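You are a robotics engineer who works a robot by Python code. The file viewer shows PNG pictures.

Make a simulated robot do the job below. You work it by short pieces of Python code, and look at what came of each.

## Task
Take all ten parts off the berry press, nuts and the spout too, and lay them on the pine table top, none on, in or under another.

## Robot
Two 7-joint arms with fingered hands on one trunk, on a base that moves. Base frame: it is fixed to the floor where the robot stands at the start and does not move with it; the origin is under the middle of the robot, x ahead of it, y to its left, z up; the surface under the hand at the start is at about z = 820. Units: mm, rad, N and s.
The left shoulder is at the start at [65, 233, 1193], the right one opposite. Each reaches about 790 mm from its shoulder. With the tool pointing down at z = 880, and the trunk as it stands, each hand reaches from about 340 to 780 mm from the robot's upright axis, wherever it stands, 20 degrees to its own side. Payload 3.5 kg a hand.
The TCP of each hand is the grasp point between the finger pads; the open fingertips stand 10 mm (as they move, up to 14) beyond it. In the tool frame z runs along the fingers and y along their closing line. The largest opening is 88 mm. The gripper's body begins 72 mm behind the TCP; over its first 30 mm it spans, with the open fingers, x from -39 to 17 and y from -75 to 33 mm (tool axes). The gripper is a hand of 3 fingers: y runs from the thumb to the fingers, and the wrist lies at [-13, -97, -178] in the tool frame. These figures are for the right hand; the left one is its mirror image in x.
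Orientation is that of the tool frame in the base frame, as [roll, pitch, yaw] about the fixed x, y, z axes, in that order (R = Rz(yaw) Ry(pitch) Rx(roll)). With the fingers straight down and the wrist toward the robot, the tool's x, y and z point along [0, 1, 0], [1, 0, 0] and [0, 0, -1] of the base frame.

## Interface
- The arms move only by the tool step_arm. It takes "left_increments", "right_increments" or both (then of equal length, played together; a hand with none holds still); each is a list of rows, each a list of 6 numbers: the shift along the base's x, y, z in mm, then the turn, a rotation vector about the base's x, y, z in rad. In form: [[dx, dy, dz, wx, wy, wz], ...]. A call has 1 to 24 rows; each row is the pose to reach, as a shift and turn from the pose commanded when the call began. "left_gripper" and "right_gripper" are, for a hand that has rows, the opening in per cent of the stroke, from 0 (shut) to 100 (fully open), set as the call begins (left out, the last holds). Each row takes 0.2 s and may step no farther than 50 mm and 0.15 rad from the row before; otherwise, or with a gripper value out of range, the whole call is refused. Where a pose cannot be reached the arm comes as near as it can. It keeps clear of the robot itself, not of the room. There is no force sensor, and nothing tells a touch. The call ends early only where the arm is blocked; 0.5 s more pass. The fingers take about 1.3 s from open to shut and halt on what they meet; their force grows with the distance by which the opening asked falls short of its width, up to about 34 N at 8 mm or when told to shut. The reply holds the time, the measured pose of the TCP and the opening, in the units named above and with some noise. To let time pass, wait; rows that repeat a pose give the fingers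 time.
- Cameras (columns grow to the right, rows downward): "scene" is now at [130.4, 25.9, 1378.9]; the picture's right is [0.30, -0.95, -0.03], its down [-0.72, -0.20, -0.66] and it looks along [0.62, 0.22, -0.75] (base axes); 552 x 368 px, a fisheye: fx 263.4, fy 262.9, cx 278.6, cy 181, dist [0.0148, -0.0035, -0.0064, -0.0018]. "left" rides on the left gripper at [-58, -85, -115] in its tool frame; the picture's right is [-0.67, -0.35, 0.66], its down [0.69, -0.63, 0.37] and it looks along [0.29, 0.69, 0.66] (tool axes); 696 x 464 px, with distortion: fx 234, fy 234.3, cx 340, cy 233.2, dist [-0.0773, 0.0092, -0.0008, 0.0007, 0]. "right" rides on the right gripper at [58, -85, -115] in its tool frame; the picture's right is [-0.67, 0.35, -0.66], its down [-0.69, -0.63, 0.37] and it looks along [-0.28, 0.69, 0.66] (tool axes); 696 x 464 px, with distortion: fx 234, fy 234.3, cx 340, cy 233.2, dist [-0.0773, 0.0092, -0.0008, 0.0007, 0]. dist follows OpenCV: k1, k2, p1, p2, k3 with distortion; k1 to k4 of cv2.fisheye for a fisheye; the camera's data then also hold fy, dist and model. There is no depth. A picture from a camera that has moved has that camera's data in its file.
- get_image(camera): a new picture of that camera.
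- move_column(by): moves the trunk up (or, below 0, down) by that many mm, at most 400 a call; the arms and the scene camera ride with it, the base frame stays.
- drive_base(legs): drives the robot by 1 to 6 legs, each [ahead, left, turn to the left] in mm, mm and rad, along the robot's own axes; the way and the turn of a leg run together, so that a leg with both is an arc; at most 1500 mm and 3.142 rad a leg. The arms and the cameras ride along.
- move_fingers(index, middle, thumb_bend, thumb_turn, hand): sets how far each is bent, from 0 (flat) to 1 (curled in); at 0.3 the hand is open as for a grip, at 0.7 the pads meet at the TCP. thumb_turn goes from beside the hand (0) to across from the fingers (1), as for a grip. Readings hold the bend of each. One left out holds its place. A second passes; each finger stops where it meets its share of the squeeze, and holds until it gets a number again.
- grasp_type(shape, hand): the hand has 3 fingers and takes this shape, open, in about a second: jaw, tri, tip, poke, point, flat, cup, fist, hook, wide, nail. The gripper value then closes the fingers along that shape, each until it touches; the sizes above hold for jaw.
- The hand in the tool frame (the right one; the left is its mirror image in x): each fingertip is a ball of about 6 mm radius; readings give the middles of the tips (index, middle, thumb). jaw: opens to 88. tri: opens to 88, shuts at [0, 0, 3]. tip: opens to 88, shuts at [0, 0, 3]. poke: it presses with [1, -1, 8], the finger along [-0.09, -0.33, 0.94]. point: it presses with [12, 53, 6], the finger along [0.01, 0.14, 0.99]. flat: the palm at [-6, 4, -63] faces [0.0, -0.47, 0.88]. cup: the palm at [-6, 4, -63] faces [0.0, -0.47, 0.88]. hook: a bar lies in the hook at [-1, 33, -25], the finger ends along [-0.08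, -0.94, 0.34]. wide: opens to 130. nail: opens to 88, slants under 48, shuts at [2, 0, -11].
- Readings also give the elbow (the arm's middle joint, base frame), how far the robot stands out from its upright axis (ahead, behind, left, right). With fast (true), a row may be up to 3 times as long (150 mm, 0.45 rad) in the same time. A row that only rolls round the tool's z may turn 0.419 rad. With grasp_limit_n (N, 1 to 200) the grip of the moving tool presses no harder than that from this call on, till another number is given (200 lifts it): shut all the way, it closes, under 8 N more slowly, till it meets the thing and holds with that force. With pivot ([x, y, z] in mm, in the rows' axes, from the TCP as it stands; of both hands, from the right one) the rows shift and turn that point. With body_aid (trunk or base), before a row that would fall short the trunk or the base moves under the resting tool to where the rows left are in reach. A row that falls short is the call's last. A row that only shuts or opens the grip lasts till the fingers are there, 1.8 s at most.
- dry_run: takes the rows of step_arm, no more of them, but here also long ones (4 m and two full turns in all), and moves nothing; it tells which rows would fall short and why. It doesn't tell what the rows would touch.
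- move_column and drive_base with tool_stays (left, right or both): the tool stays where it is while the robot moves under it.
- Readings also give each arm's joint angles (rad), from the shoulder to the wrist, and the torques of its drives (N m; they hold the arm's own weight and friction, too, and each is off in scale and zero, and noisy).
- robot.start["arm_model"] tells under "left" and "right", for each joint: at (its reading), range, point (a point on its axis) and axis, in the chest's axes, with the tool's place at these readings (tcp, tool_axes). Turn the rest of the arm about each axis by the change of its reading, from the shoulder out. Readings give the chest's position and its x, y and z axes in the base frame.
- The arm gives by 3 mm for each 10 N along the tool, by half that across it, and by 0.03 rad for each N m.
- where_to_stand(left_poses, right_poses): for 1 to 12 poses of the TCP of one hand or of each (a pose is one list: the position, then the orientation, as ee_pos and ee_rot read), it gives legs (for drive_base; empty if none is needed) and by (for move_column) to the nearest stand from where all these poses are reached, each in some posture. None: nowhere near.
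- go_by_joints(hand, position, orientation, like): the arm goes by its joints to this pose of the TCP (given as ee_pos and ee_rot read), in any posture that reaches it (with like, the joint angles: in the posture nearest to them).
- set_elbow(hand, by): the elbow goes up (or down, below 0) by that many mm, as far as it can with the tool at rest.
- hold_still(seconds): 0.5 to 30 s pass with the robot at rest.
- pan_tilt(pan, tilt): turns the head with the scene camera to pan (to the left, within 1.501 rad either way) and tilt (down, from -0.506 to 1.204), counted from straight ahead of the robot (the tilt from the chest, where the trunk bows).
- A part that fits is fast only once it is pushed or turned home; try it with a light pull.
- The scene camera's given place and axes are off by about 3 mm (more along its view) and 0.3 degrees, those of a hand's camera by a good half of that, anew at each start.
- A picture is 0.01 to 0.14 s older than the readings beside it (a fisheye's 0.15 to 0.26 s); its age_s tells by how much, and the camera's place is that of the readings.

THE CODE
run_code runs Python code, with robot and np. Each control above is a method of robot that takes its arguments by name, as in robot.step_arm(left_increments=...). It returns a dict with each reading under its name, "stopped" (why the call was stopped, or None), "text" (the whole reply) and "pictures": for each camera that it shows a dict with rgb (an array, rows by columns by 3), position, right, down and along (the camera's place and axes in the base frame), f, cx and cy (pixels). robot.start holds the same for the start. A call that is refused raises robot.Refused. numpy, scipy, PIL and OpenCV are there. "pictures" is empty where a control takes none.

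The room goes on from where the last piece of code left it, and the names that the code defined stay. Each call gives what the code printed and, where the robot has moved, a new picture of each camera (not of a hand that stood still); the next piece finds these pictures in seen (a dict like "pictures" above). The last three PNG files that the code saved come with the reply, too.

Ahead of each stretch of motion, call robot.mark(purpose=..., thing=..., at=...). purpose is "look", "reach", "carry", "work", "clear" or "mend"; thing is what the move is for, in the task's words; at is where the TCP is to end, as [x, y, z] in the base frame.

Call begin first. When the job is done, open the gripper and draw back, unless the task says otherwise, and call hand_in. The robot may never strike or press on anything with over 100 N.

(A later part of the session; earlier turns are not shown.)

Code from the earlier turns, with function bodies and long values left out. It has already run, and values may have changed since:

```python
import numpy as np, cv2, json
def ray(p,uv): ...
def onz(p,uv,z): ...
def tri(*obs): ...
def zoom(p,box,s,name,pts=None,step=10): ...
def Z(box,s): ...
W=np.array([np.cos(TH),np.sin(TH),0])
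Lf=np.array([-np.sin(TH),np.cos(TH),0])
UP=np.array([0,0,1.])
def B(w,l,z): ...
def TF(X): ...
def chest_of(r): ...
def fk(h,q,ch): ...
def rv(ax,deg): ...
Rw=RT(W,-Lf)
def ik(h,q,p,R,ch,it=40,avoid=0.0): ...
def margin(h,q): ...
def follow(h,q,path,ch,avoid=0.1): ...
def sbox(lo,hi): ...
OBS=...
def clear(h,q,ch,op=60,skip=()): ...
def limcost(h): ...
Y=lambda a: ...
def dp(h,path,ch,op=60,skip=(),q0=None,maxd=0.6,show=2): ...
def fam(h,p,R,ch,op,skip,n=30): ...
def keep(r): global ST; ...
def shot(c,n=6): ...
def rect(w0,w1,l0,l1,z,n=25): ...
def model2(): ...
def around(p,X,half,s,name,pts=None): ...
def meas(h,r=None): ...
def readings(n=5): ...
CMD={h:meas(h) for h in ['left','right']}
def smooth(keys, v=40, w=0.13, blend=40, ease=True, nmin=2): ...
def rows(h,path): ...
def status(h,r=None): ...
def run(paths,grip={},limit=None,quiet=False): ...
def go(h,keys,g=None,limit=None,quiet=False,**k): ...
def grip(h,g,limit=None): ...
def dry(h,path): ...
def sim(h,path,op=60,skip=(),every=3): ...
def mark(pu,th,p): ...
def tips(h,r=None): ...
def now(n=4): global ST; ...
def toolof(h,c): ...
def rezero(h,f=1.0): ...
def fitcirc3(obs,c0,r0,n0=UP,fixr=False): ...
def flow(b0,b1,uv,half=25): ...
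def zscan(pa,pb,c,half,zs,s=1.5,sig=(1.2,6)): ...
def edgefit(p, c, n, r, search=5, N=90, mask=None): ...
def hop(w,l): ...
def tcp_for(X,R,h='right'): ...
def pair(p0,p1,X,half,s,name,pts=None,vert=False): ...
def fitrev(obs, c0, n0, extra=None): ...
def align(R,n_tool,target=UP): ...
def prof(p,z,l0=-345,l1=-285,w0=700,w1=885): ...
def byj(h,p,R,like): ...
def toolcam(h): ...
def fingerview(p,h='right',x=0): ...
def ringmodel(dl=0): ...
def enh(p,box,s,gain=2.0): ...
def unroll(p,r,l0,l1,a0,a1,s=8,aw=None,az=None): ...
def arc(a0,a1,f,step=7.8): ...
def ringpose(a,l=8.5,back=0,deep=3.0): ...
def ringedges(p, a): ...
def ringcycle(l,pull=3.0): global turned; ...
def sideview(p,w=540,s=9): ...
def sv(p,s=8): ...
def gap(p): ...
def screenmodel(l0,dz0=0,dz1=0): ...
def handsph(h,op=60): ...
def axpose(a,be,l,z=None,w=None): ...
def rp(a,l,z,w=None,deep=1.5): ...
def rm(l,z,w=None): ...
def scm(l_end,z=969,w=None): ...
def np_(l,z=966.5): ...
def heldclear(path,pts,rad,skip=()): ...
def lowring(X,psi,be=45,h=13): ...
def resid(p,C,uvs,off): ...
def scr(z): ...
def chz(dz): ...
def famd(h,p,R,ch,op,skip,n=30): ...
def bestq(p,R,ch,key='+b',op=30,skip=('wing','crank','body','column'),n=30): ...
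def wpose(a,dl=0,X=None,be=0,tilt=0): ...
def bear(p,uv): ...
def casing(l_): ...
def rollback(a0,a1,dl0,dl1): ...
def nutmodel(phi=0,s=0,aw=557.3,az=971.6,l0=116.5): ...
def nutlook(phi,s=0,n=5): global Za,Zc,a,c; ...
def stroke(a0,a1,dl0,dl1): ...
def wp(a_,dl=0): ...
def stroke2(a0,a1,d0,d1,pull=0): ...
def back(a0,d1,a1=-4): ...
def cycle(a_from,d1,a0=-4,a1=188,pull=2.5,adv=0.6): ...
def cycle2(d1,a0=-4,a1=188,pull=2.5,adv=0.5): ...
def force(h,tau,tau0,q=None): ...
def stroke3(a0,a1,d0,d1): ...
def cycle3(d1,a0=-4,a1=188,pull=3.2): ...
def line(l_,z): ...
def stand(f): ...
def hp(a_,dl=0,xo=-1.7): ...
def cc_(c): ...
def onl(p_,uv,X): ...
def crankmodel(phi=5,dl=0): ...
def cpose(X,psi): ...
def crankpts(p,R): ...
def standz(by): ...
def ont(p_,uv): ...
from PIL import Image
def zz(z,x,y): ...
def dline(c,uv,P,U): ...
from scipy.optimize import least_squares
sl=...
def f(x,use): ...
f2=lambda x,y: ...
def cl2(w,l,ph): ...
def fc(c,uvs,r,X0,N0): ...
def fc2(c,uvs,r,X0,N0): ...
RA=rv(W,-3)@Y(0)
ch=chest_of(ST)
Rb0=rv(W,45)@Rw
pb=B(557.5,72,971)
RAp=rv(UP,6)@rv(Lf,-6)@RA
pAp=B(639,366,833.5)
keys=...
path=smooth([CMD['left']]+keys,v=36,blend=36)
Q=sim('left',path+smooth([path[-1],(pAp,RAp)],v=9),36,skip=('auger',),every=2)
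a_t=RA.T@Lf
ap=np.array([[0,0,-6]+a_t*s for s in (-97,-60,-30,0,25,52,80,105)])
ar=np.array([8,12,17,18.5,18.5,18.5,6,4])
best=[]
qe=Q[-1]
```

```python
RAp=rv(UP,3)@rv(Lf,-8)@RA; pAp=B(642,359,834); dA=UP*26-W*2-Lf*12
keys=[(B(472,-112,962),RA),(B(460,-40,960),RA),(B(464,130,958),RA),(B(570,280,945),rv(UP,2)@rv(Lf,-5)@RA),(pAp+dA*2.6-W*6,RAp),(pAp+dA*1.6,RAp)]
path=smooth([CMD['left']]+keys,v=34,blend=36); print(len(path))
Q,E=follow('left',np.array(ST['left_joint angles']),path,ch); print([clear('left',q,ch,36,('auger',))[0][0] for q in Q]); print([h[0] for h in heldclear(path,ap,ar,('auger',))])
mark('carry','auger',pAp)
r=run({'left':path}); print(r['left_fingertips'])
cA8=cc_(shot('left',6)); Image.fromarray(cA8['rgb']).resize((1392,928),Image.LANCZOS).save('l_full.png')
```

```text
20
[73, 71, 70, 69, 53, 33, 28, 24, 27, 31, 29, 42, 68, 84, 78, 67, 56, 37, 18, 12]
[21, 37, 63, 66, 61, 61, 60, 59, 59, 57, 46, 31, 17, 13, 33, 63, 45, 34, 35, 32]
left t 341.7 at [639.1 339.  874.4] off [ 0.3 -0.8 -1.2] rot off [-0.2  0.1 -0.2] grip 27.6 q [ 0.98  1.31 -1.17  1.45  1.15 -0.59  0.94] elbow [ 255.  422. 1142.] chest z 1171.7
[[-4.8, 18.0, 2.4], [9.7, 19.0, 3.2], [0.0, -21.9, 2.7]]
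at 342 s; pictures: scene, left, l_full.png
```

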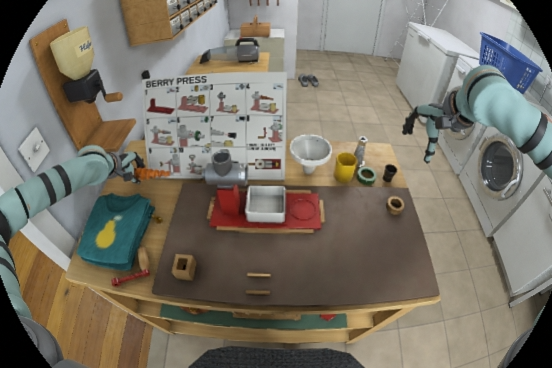

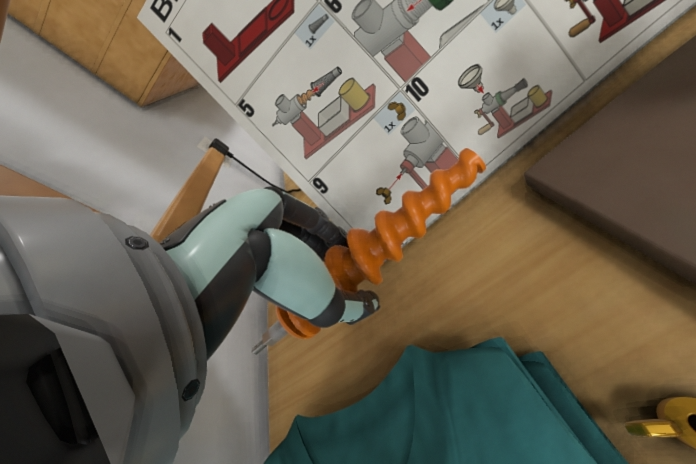

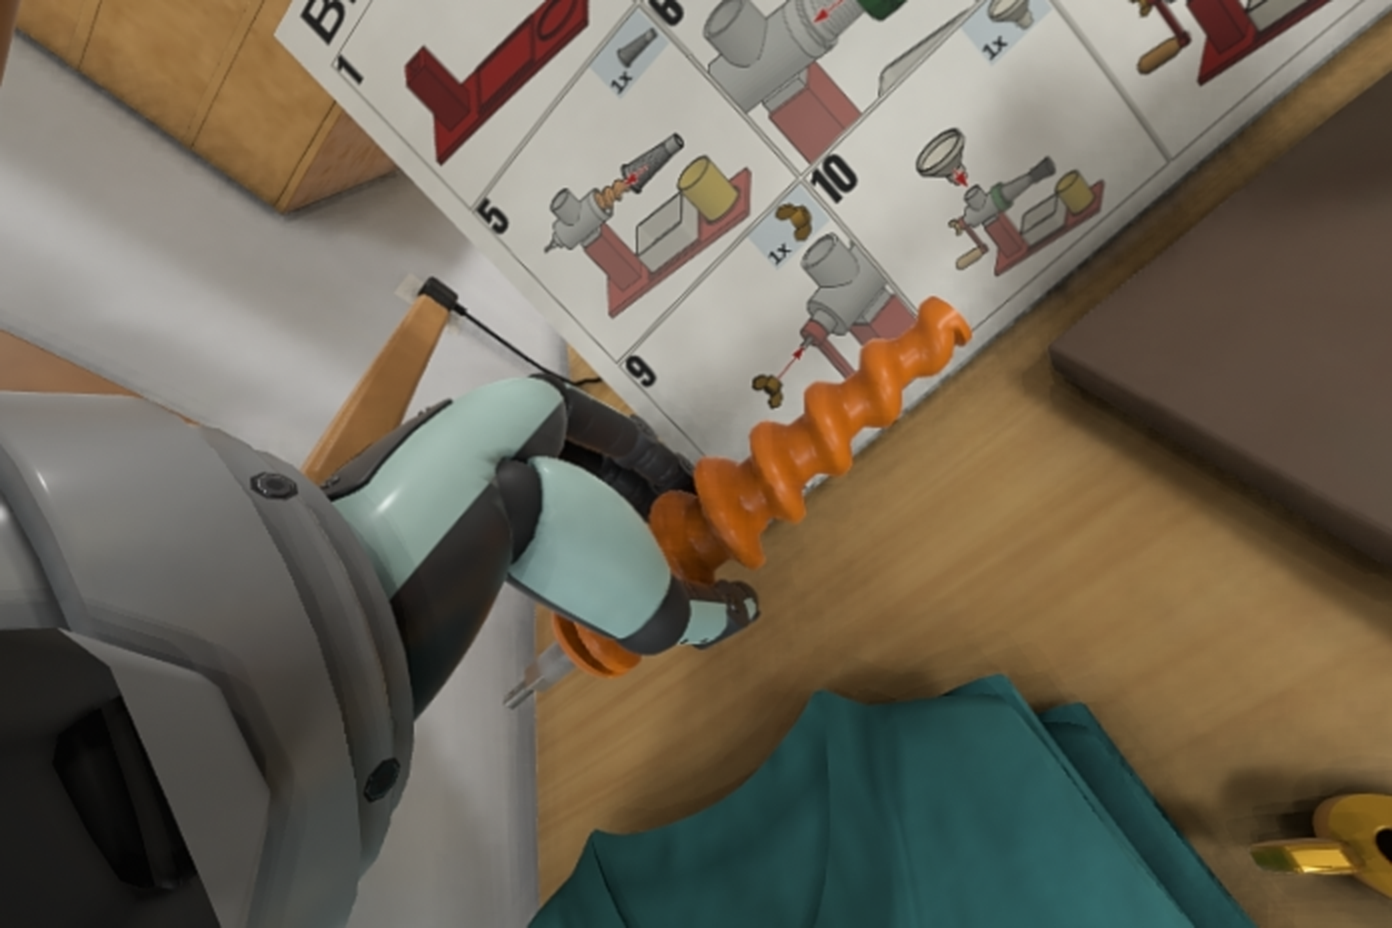

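```python
cs=shot('scene',10); zs=around(cs,B(600,330,840),(45,40),11,'s_zoom.png')
cS=sl[1][0]  # earlier scene picture from high up
zS=Z((100,184),10); cS2=None
print('sheet foot',[TF(onz(cA8,f2(*q),820)) for q in ((810,492),(1020,320),(1170,200))])
print('mat corner',TF(onz(cA8,f2(1050,350),833)),TF(onz(cA8,f2(1385,545),833)))
for z in (840,845,850): print(z,[TF(onz(cA8,f2(*q),z))[:2] for q in ((818,690),(1002,675),(1083,704),(595,832),(750,780))])
print('table left edge',[TF(onz(cA8,f2(*q),819.5)) for q in ((537,680),(540,900))])
for z in (948,952,956): print('shelf low edge',z,[TF(onz(cA8,f2(*q),z))[:2] for q in ((448,310),(402,420))],'top',[TF(onz(cA8,f2(*q),z+14))[:2] for q in ((420,297),(305,462))])
print('wing',TF(onz(cA8,f2(1253,853),836)),TF(onz(cA8,f2(1385,840),829)))
```

```text
s_zoom.png box (96, 153, 186, 233) scale 11
sheet foot [array([676.1, 310.7, 820. ]), array([677.2, 205.5, 820. ]), array([675.4, 140.9, 820. ])]
mat corner [648.2 216.2 833. ] [560.8 217.3 833. ]
840 [array([596.4, 337.8]), array([575.8, 292.2]), array([562.6, 282. ]), array([592.4, 441.6]), array([583.8, 370.1])]
845 [array([594.5, 335.8]), array([574.6, 291.9]), array([561.9, 282. ]), array([590.6, 435.9]), array([582.3, 367. ])]
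850 [array([592.5, 333.9]), array([573.4, 291.6]), array([561.1, 282.1]), array([588.7, 430.3]), array([580.8, 363.9])]
table left edge [array([689.6, 504.3, 819.5]), array([585.1, 504.9, 819.5])]
shelf low edge 948 [array([1004.3,  473.7]), array([787.3, 455.3])] top [array([1871.3,  846.4]), array([2025.6, 1675.5])]
shelf low edge 952 [array([944.6, 449.2]), array([755.6, 433.1])] top [array([1558.5,  714. ]), array([1676.5, 1348. ])]
shelf low edge 956 [array([885. , 424.6]), array([724. , 410.9])] top [array([1245.8,  581.5]), array([1327.5, 1020.5])]
wing [531.1 275.9 836. ] [527.  258.4 829. ]
at 342 s; pictures: s_zoom.png
```

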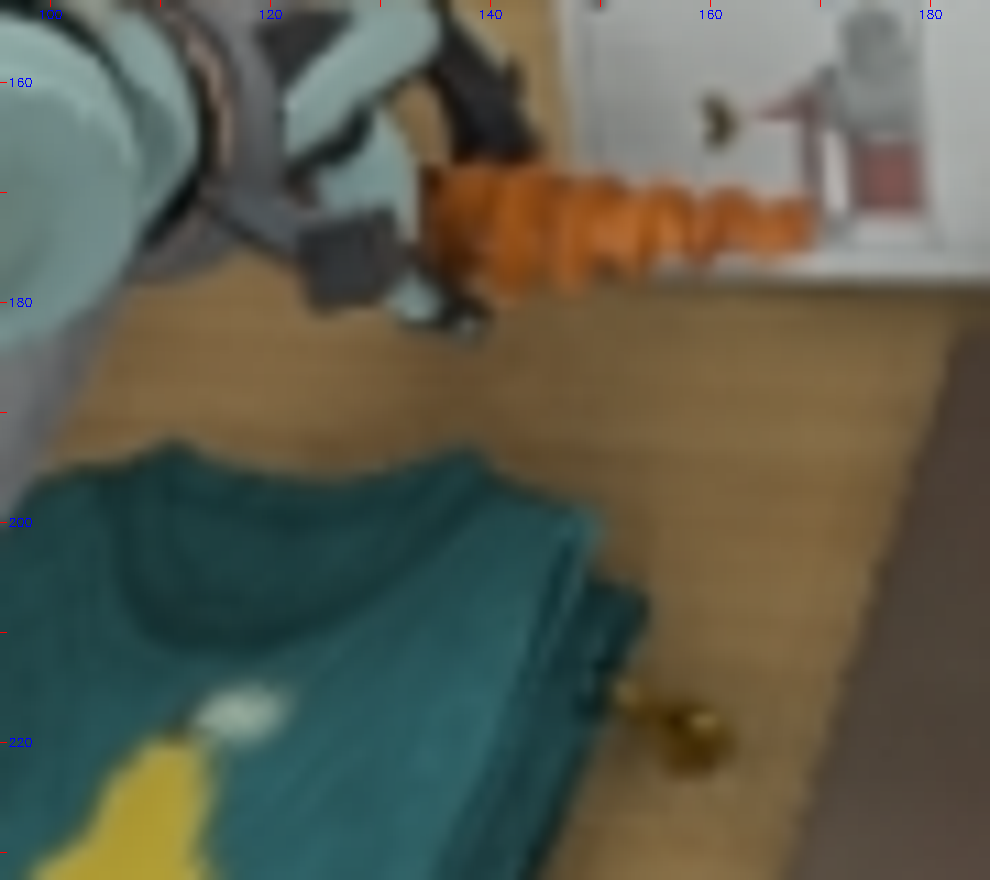

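```python
_s2=sbox((560,326,815),(595,346,848)); _s1=sbox((361,289,815),(583,505,852))
RAp=rv(UP,3)@rv(Lf,-6.5)@RA; pAp=B(639,359,833.2)
r=go('left',[(pAp+UP*14-Lf*5,RAp),(pAp,RAp)],v=11,blend=10); print(r['left_fingertips'],r['left_joint torques'])
cA9=cc_(shot('left',6)); zoom(cA9,(235,130,515,400),3.6,'a.png')
```

```text
left t 343.3 at [637.5 358.9 831.8] off [-1.5 -0.1 -1.4] rot off [-0.3 -0.1 -0.2] grip 27.3 q [ 0.95  1.24 -1.21  1.3   1.22 -0.49  0.78] elbow [ 261.  414. 1122.] chest z 1171.8
[[-4.8, 18.0, 2.4], [9.7, 19.0, 3.2], [1.7, -20.6, 2.8]] [15.15, 8.35, 4.62, -0.37, -0.05, 0.22, 0.05]
at 343 s; pictures: scene, left, a.png
```

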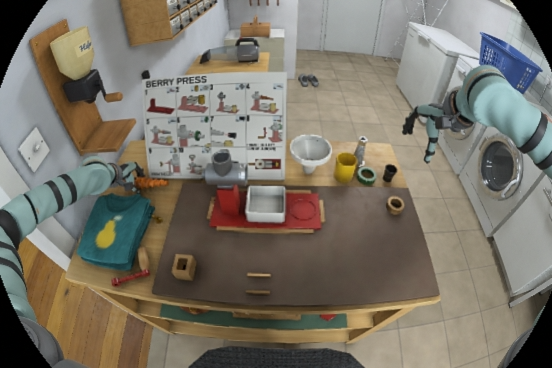

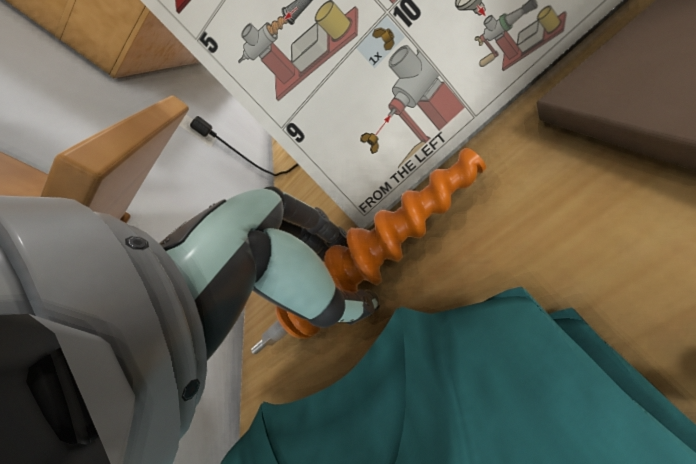

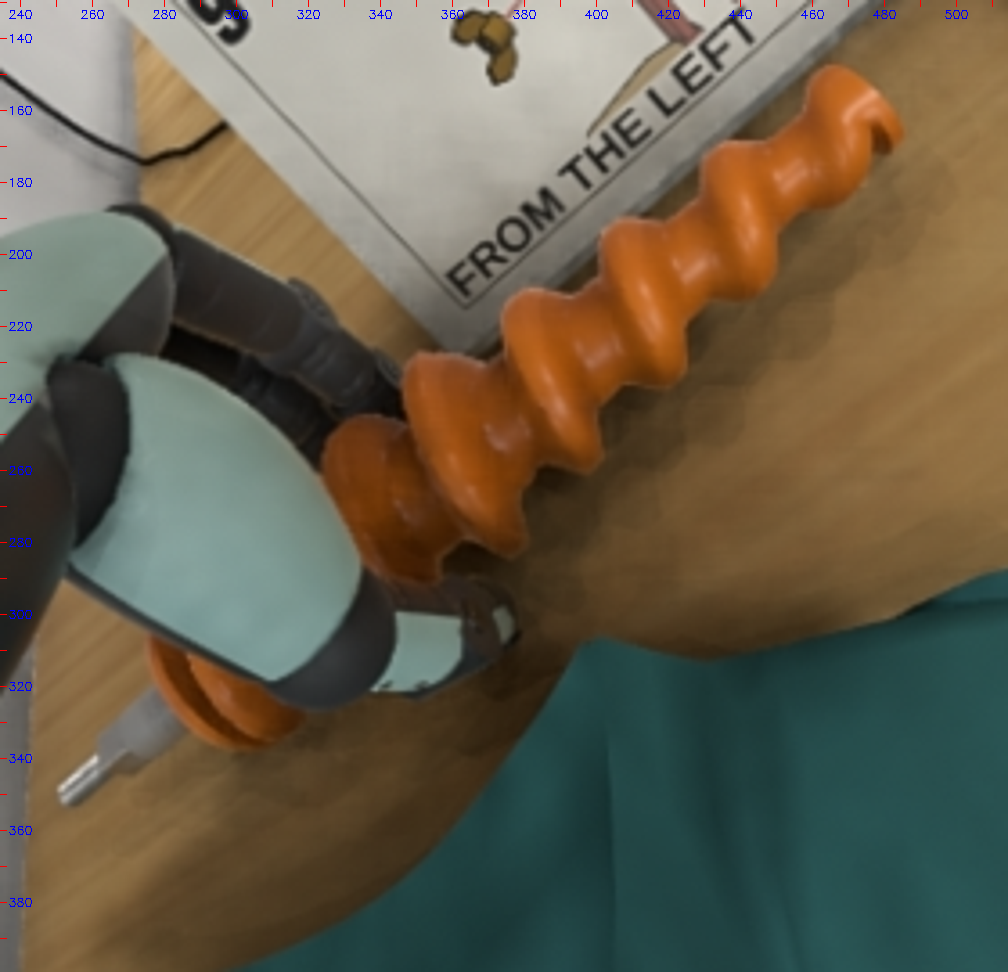

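```python
mark('clear','auger',pAp+dA*2.5)
r=run({'left':[(pAp+UP*1.0,RAp)]*3},{'left':48}); CMD['left']=(pAp+UP*1.0,RAp); print(r['left_fingertips'])
c1=cc_(shot('left',2)); zoom(c1,(235,130,515,400),3.4,'a.png')
import time; time.sleep(1.0)
c2=cc_(shot('left',2)); zoom(c2,(235,130,515,400),3.4,'b.png')
```

```text
left t 344.4 at [639.6 358.3 833. ] off [ 0.6 -0.7 -1.2] rot off [-0.2  0.2 -0.4] grip 40.7 q [ 0.95  1.24 -1.21  1.3   1.23 -0.49  0.78] elbow [ 264.  415. 1121.] chest z 1171.7
[[-4.8, 26.8, 3.2], [9.4, 27.1, 2.8], [0.3, -27.4, 2.4]]
at 344 s; pictures: scene, left, a.png, b.png
```

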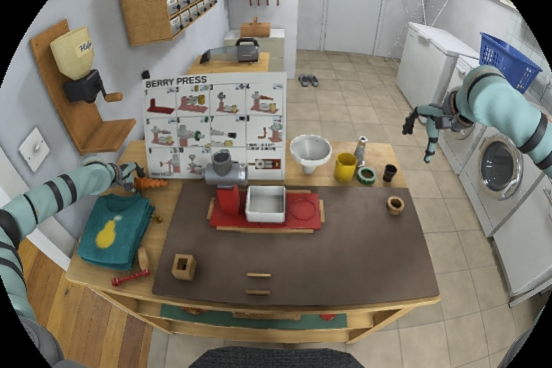

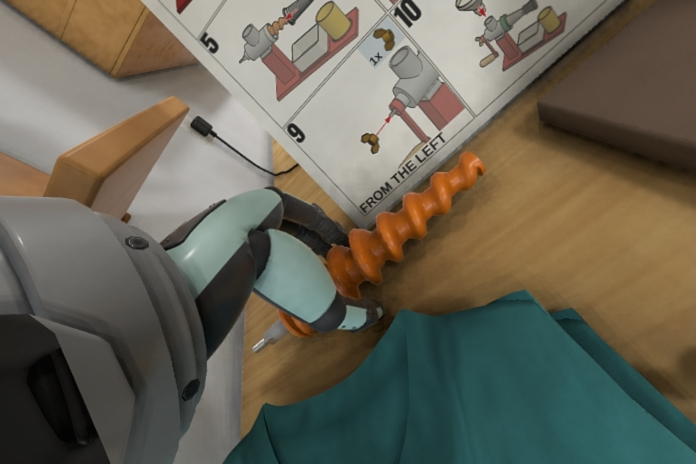

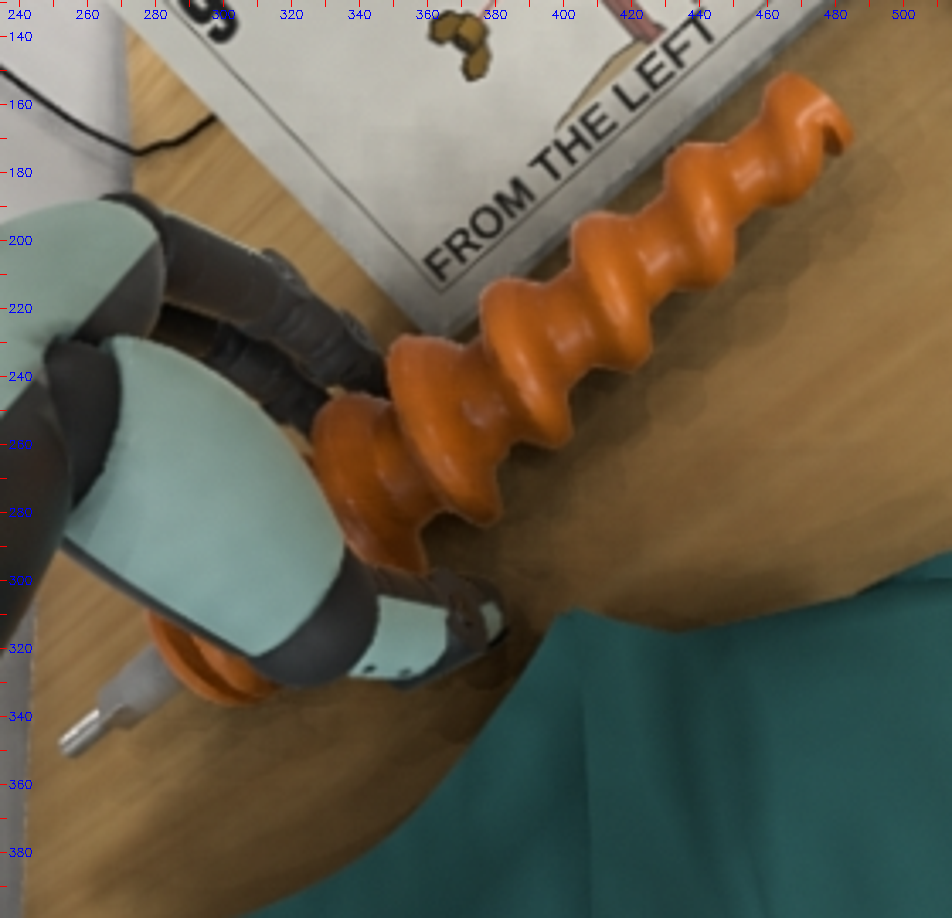

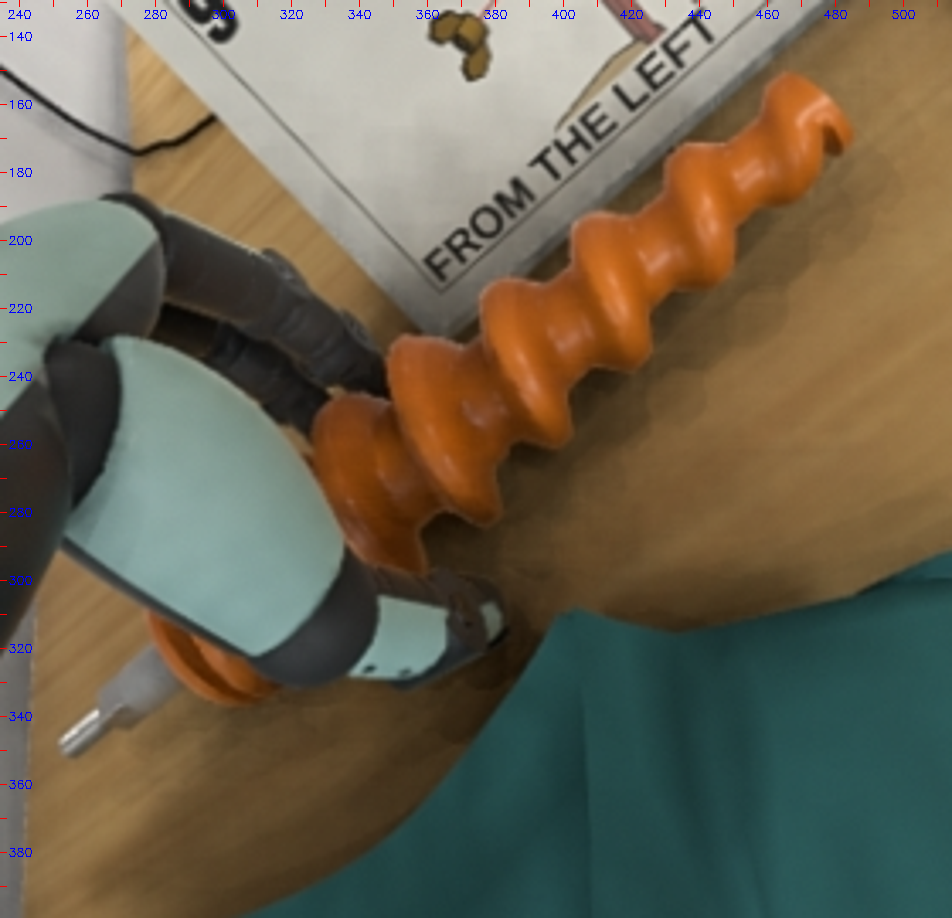

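```python
def scap(a,b,r):
    a=np.array(a,float);b=np.array(b,float)
    def f(P):
        t=np.clip((P-a)@(b-a)/((b-a)@(b-a)),0,1); return np.linalg.norm(P-a-t[:,None]*(b-a),axis=1)-r
    return f
_a1=scap((641,335,838),(636,408,838),18.5); _a2=scap((645,268,838),(641,335,838),10); _a3=scap((636,408,838),(634,462,838),6)
OBS['auger']=lambda P:np.minimum(np.minimum(_a1(P),_a2(P)),_a3(P))
OBS.pop('wing',None); OBS['nut']=sbox((514,232,815),(535,278,841))
ch=chest_of(ST); q0=np.array(ST['left_joint angles']); p0,R0=CMD['left']
pb=B(557.5,64,974); pre=pb-Rb0[:,2]*62
keys=[(p0+UP*16-Lf*5,R0),(p0+dA*1.8,R0),(B(600,270,945),rv(W,15)@Y(0)),(B(562,150,1030),Rb0),(pre,Rb0)]
path=smooth([CMD['left']]+keys,blend=30)
p2=smooth([(pre,Rb0),(pb,Rb0)],v=20)
Q=sim('left',path+p2,70,skip=('table',),every=1)
for yaw in (-40,-50):
    Rb1=rv(UP,yaw)@rv(W,135)@Rw; pf=B(578,248,874.5)
    p3=smooth([(pb,Rb0),(pb+UP*45,Rb0),(B(568,170,1005),rv(UP,yaw*.6)@rv(W,100)@Rw),(pf+UP*50,Rb1),(pf,Rb1)])
    Q3,E=follow('left',Q[-1],p3,ch)
    print(yaw,Q3[-1].round(2),'m%.2f'%min(margin('left',x).min() for x in Q3),'dq%.2f'%np.abs(np.diff(Q3,axis=0)).max(),'e%.3f'%E.max(),TF(fk('left',Q3[-1],ch)[2][3]).round(),clear('left',Q3[-1],ch,70,('body',))[:3],'min|q6| %.2f'%np.abs(Q3[:,5]).min())
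```

```text
[638. 352. 852.] [ 0.97  1.27 -1.2   1.36  1.22 -0.54  0.84] m1.16  [ 262.  418. 1129.] [(-2, 'shirt', 10), (1, 'grinder', 15)]
[633. 334. 883.] [ 1.01  1.32 -1.18  1.49  1.19 -0.67  0.96] m1.03  [ 258.  423. 1146.] [(20, 'shirt', 10), (21, 'grinder', 15)]
[621. 310. 908.] [ 1.08  1.33 -1.19  1.63  1.15 -0.91  1.11] m0.88  [ 262.  422. 1160.] [(44, 'shirt', 10), (50, 'auger', 5)]
[608. 285. 931.] [ 1.16  1.32 -1.2   1.74  1.19 -1.16  1.22] m0.77  [ 272.  415. 1171.] [(65, 'wall', 36), (69, 'shirt', 10)]
[597. 261. 951.] [ 1.21  1.32 -1.2   1.81  1.27 -1.27  1.27] m0.70  [ 276.  413. 1181.] [(64, 'wall', 36), (84, 'body', 20)]
[593. 247. 961.] [ 1.2   1.36 -1.17  1.83  1.34 -1.19  1.25] m0.69  [ 268.  418. 1185.] [(66, 'wall', 36), (87, 'ghandle', 15)]
[588. 234. 971.] [ 1.19  1.39 -1.13  1.84  1.41 -1.1   1.23] m0.67  [ 261.  423. 1189.] [(68, 'wall', 26), (89, 'ghandle', 15)]
[584. 220. 981.] [ 1.17  1.41 -1.1   1.86  1.47 -1.01  1.21] m0.66  [ 254.  427. 1191.] [(68, 'wall', 26), (93, 'ghandle', 15)]
[580. 206. 990.] [ 1.15  1.44 -1.08  1.87  1.54 -0.92  1.18] m0.65  [ 247.  431. 1192.] [(68, 'wall', 26), (98, 'body', 10)]
[ 575.  192. 1000.] [ 1.12  1.45 -1.05  1.88  1.61 -0.83  1.15] m0.64  [ 241.  434. 1192.] [(68, 'wall', 26), (85, 'body', 10)]
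[ 571.  178. 1010.] [ 1.09  1.47 -1.02  1.89  1.68 -0.74  1.11] m0.62  [ 235.  437. 1191.] [(70, 'wall', 26), (74, 'body', 10)]
[ 566.  164. 1020.] [ 1.05  1.48 -0.99  1.9   1.75 -0.64  1.07] m0.61  [ 231.  439. 1189.] [(66, 'body', 10), (71, 'wall', 26)]
[ 562.  144. 1027.] [ 1.02  1.47 -0.97  1.93  1.78 -0.55  1.07] m0.59  [ 230.  439. 1183.] [(54, 'body', 0), (72, 'wall', 26)]
[ 559.  118. 1021.] [ 1.05  1.42 -1.01  1.97  1.6  -0.54  1.25] m0.55  [ 242.  434. 1177.] [(33, 'body', 5), (74, 'wall', 26)]
[ 558.  108. 1018.] [ 1.05  1.4  -1.02  1.98  1.53 -0.55  1.32] m0.53  [ 247.  431. 1174.] [(26, 'body', 5), (70, 'column', 5)]
[ 558.  102. 1012.] [ 1.05  1.38 -1.02  1.98  1.48 -0.55  1.37] m0.53  [ 251.  429. 1168.] [(20, 'body', 5), (62, 'column', 5)]
[558.  89. 999.] [ 1.03  1.33 -1.03  1.98  1.37 -0.56  1.45] m0.53  [ 258.  424. 1157.] [(12, 'body', 5), (46, 'column', 5)]
[558.  76. 986.] [ 1.01  1.28 -1.03  1.98  1.28 -0.57  1.52] m0.53  [ 265.  418. 1145.] [(8, 'body', 5), (32, 'column', 5)]
[558.  68. 978.] [ 1.    1.25 -1.02  1.98  1.22 -0.58  1.56] m0.54  [ 270.  414. 1135.] [(8, 'body', 5), (24, 'column', 5)]
[558.  64. 974.] [ 0.99  1.23 -1.02  1.97  1.2  -0.59  1.58] m0.54  [ 272.  412. 1131.] [(6, 'body', 22), (21, 'column', 5)]
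least (-2, 'shirt', 10)
-40 [ 0.99  1.28 -1.32  1.97  0.44 -1.06  0.91] m0.45 dq0.20 e0.000 [ 260.  419. 1131.] [(18, 'shirt', 10), (27, 'nut', 10), (30, 'mat', 0)] min|q6| 0.62
-50 [ 0.89  1.33 -1.22  1.96  0.38 -0.81  0.67] m0.46 dq0.21 e0.000 [ 240.  430. 1129.] [(16, 'shirt', 10), (29, 'mat', 0), (29, 'table', 0)] min|q6| 0.62
at 344 s; pictures: none, as the robot has not moved
```

```python
go('left',[(p0+UP*16-Lf*5,R0),(p0+dA*1.8,R0)],g=52,v=16,blend=10,quiet=True)
cA10=cc_(shot('left',3)); zoom(cA10,(235,130,555,430),3,'a.png')
mark('reach','body',pb)
r=go('left',[(B(600,270,945),rv(W,15)@Y(0)),(B(562,150,1028),Rb0),(pre,Rb0)],g=78,blend=36)
cB0=cc_(shot('left',6)); zB=around(cB0,B(557,55,968),(110,100),5,'b.png',[B(557.5,l,971.6) for l in (9,94,105)]+[B(557.5,56,1019)])
```

```text
left t 349.6 at [ 555.3  108.1 1016.1] off [-2.2  0.3 -1.7] rot off [ 0.  -0.1 -0.2] grip 67.1 q [ 1.04  1.4  -1.    1.99  1.51 -0.55  1.34] elbow [ 246.  432. 1169.] chest z 1173.7
b.png box (295, 191, 515, 391) scale 5
at 350 s; pictures: scene, left, a.png, b.png
```

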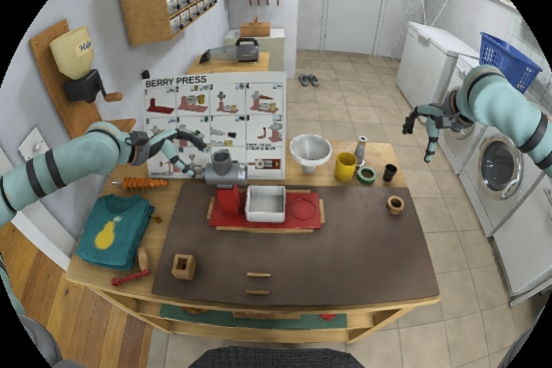

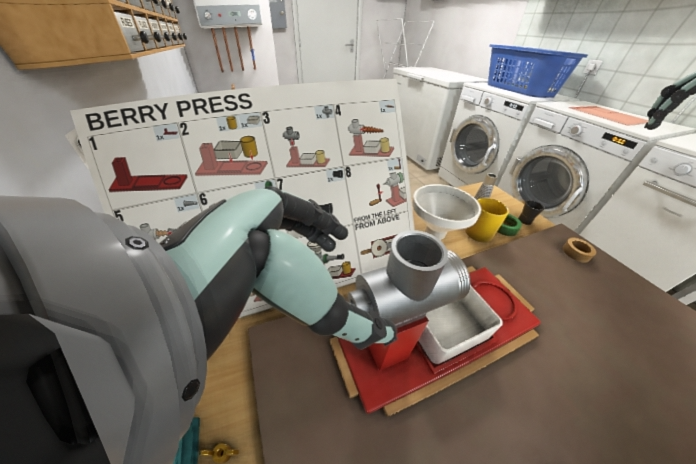

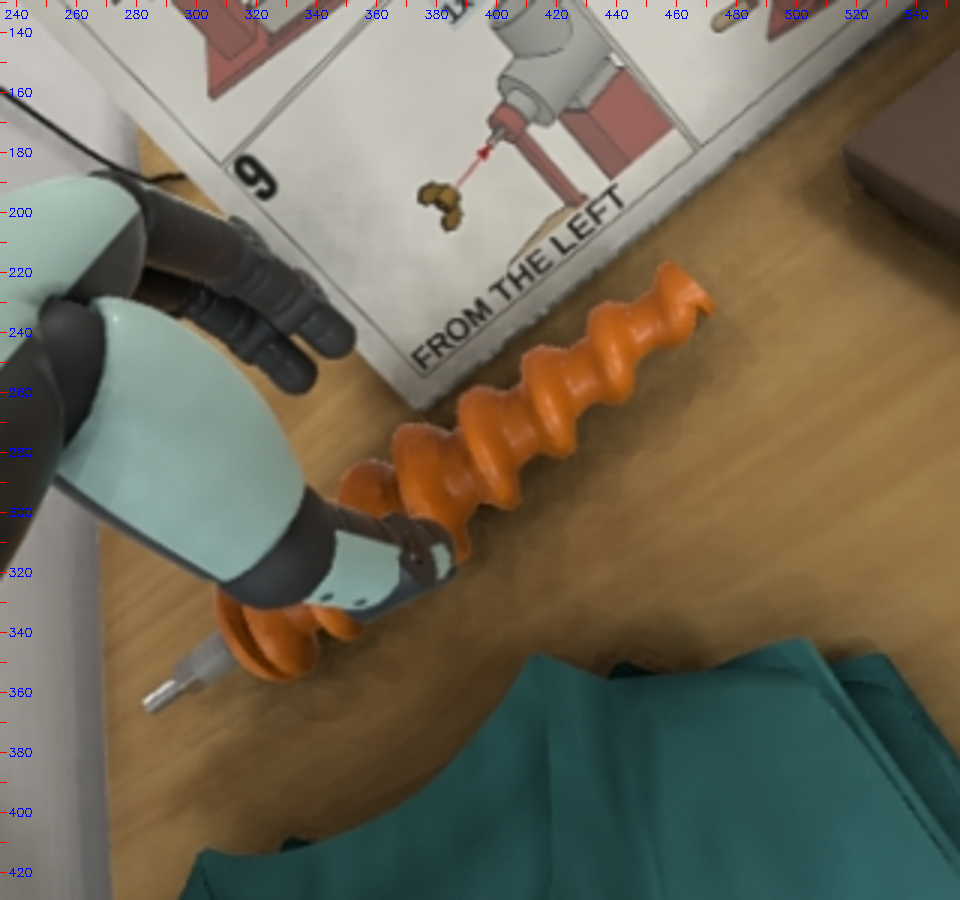

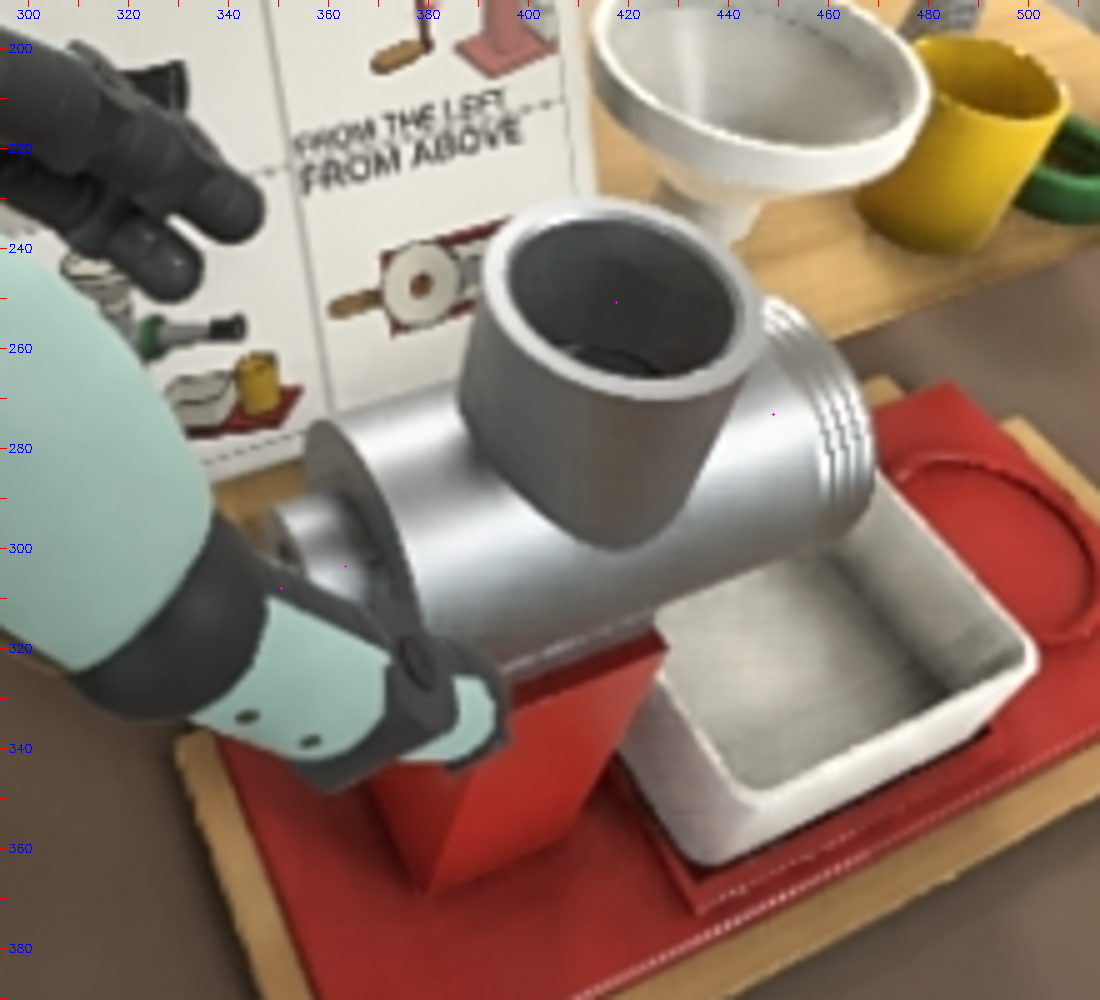

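```python
pb=B(558.5,63,975)
r=go('left',[(pb,Rb0)],v=20); print(r['left_fingertips'],r['left_joint torques']); tauB=np.array(r['left_joint torques'])
p,R=meas('left'); print([TF(p+R@np.array(t)) for t in r['left_fingertips']])
cB1=cc_(shot('left',4)); zB=around(cB1,B(557,55,968),(110,100),5,'b.png',[B(557.5,l,971.6) for l in (9,94,105)]+[B(557.5,56,1019)])
```

```text
left t 351.1 at [559.7  62.8 973.4] off [ 1.2 -0.2 -1.6] rot off [ 0.  -0.1 -0.2] grip 67.1 q [ 0.99  1.23 -1.02  1.98  1.18 -0.6   1.59] elbow [ 275.  411. 1133.] chest z 1174.0
[[-5.1, 40.0, 2.7], [9.4, 39.9, 3.0], [0.0, -40.8, 1.4]] [14.47, 5.57, 5.5, 0.54, -0.09, 0.32, 0.04]
[array([599.7,  57.2, 975.2]), array([599.6,  67.2, 964.7]), array([518.9,  61.9, 972.3])]
b.png box (249, 176, 469, 376) scale 5
at 351 s; pictures: scene, left, b.png
```

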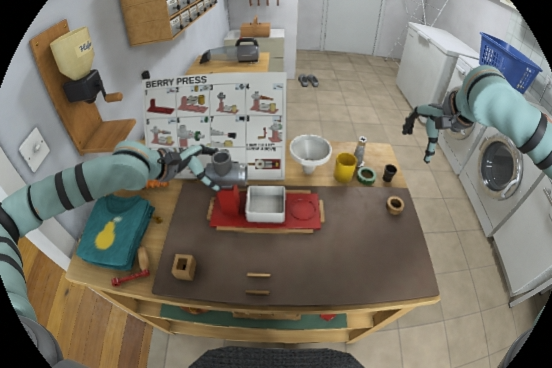

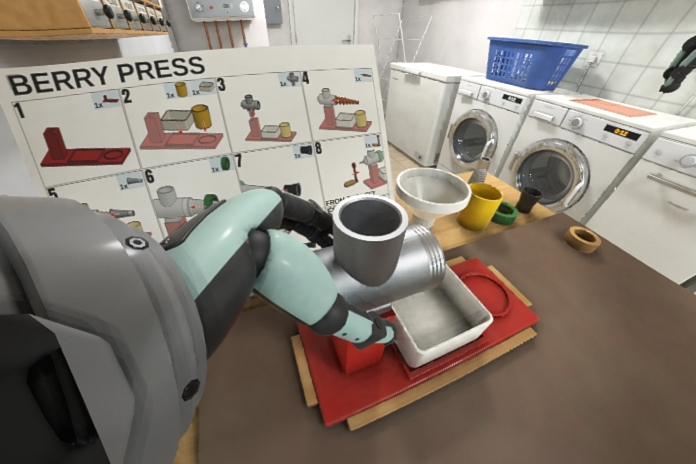

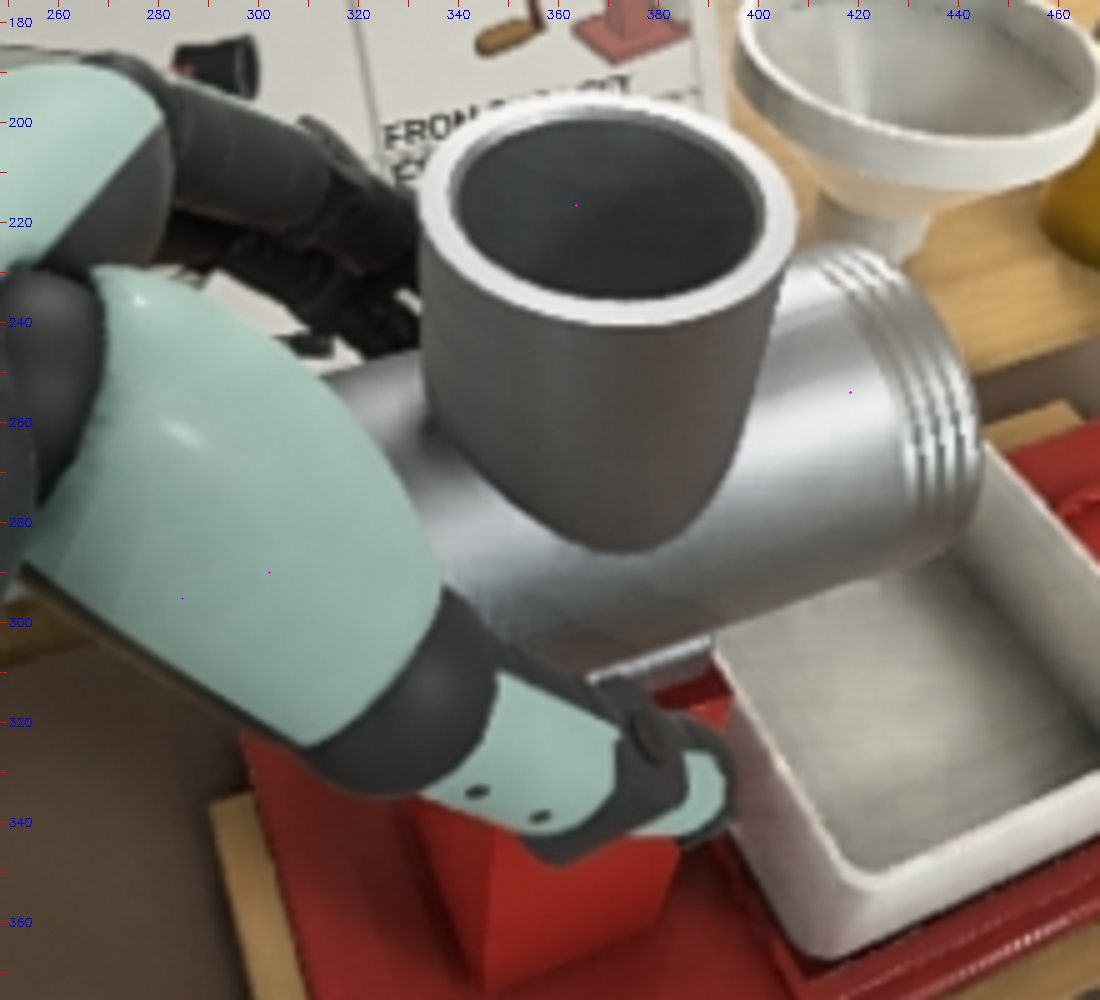

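```python
zB0=Z((295,191),5)
X,e=tri((cB0,zz(zB0,622,298)),(cB1,zz(zB,608,208))); print(TF(X),e)
def fch(c,uvs,r,X0,N0):
    def f(x):
        out=[]
        for uv in uvs:
            d=ray(c,uv); t=((x[:3]-c['position'])@N0)/(d@N0); out.append(np.linalg.norm(c['position']+t*d-x[:3])-r)
        return out
    s=least_squares(f,X0); return TF(s.x[:3]),np.round(s.fun,1)
t0=[zz(zB0,*q) for q in ((482,272),(520,215),(600,197),(700,225),(762,310),(735,380),(655,400),(545,365))]
t1=[zz(zB,*q) for q in ((418,205),(470,120),(590,92),(730,122),(797,215),(750,295),(625,325),(490,295))]
for r_ in (17.5,18,18.5): print(r_,fch(cB0,t0,r_,B(557,56,1019),UP),fch(cB1,t1,r_,B(557,56,1019),UP))
# fixed landmarks in both views
for nm,a,b in (('column foot',(427,893),(487,992)),('tray corner',(752,797),(872,882))):
    X,e=tri((cB0,zz(zB0,*a)),(cB1,zz(zB,*b))); print(nm,TF(X),e)
```

```text
[ 562.8   49.3 1012.3] [0.4, 0.6]
17.5 (array([ 549.2,   64.2, 1032.7]), array([ 0.2, -0.2, -0.1,  0.4, -0.4,  0.1,  0. , -0.1])) (array([ 547.8,   58. , 1028.1]), array([ 0.1, -0.1, -0.4,  0.5, -0.1, -0.1, -0.2,  0.2]))
18 (array([ 551.4,   61.9, 1029.6]), array([ 0.2, -0.2, -0.1,  0.4, -0.4,  0.1,  0. , -0.1])) (array([ 549.9,   56.7, 1026.2]), array([ 0.1, -0.1, -0.4,  0.5, -0.1, -0.1, -0.2,  0.2]))
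18.5 (array([ 553.6,   59.5, 1026.6]), array([ 0.2, -0.2, -0.1,  0.4, -0.4,  0.1,  0. , -0.1])) (array([ 552.1,   55.5, 1024.3]), array([ 0.1, -0.1, -0.4,  0.5, -0.1, -0.1, -0.2,  0.2]))
column foot [538.8  69.6 835.5] [0.7, 0.8]
tray corner [524.8  -6.6 855.5] [0.8, 0.9]
at 351 s; pictures: none, as the robot has not moved
```

```python
r=grip('left',0,17); print(r['left_fingertips'],r['left_joint torques']); tauB1=np.array(r['left_joint torques'])
cB2=cc_(shot('left',3)); zoom(cB2,(249,176,469,396),4.4,'a.png')
mark('work','body',pb+UP*45)
r=go('left',[(pb+UP*14,Rb0)],v=6); print(r['left_fingertips'],r['left_joint torques'],force('left',r['left_joint torques'],tauB1))
cB3=cc_(shot('left',3)); zoom(cB3,(249,176,469,396),4.4,'b.png')
```

```text
left t 352.6 at [559.5  62.9 973.6] off [ 1.  -0.1 -1.4] rot off [ 0.  -0.1 -0.2] grip 40.6 q [ 0.99  1.23 -1.02  1.98  1.18 -0.6   1.59] elbow [ 272.  411. 1133.] chest z 1173.9
[[-6.5, 26.1, 3.0], [8.6, 25.5, 3.0], [-0.5, -27.0, 1.8]] [14.79, 6.34, 5.52, 0.46, -0.05, 0.4, -0.02]
left t 353.7 at [559.4  62.2 987.5] off [ 0.9 -0.8 -1.5] rot off [ 0.1  0.1 -0.1] grip 37.5 q [ 1.02  1.25 -1.02  1.99  1.24 -0.61  1.58] elbow [ 270.  412. 1140.] chest z 1173.9
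[[-5.3, 25.4, 3.7], [9.4, 25.0, 2.9], [1.1, -27.9, 2.7]] [17.52, 6.84, 6.76, 0.35, -0.14, 0.62, 0.06] (array([0.1, 1.3, 3.4]), array([ 1.37, -0.32, -0.23,  0.11,  0.  , -0.09,  0.01]))
at 354 s; pictures: scene, left, a.png, b.png
```

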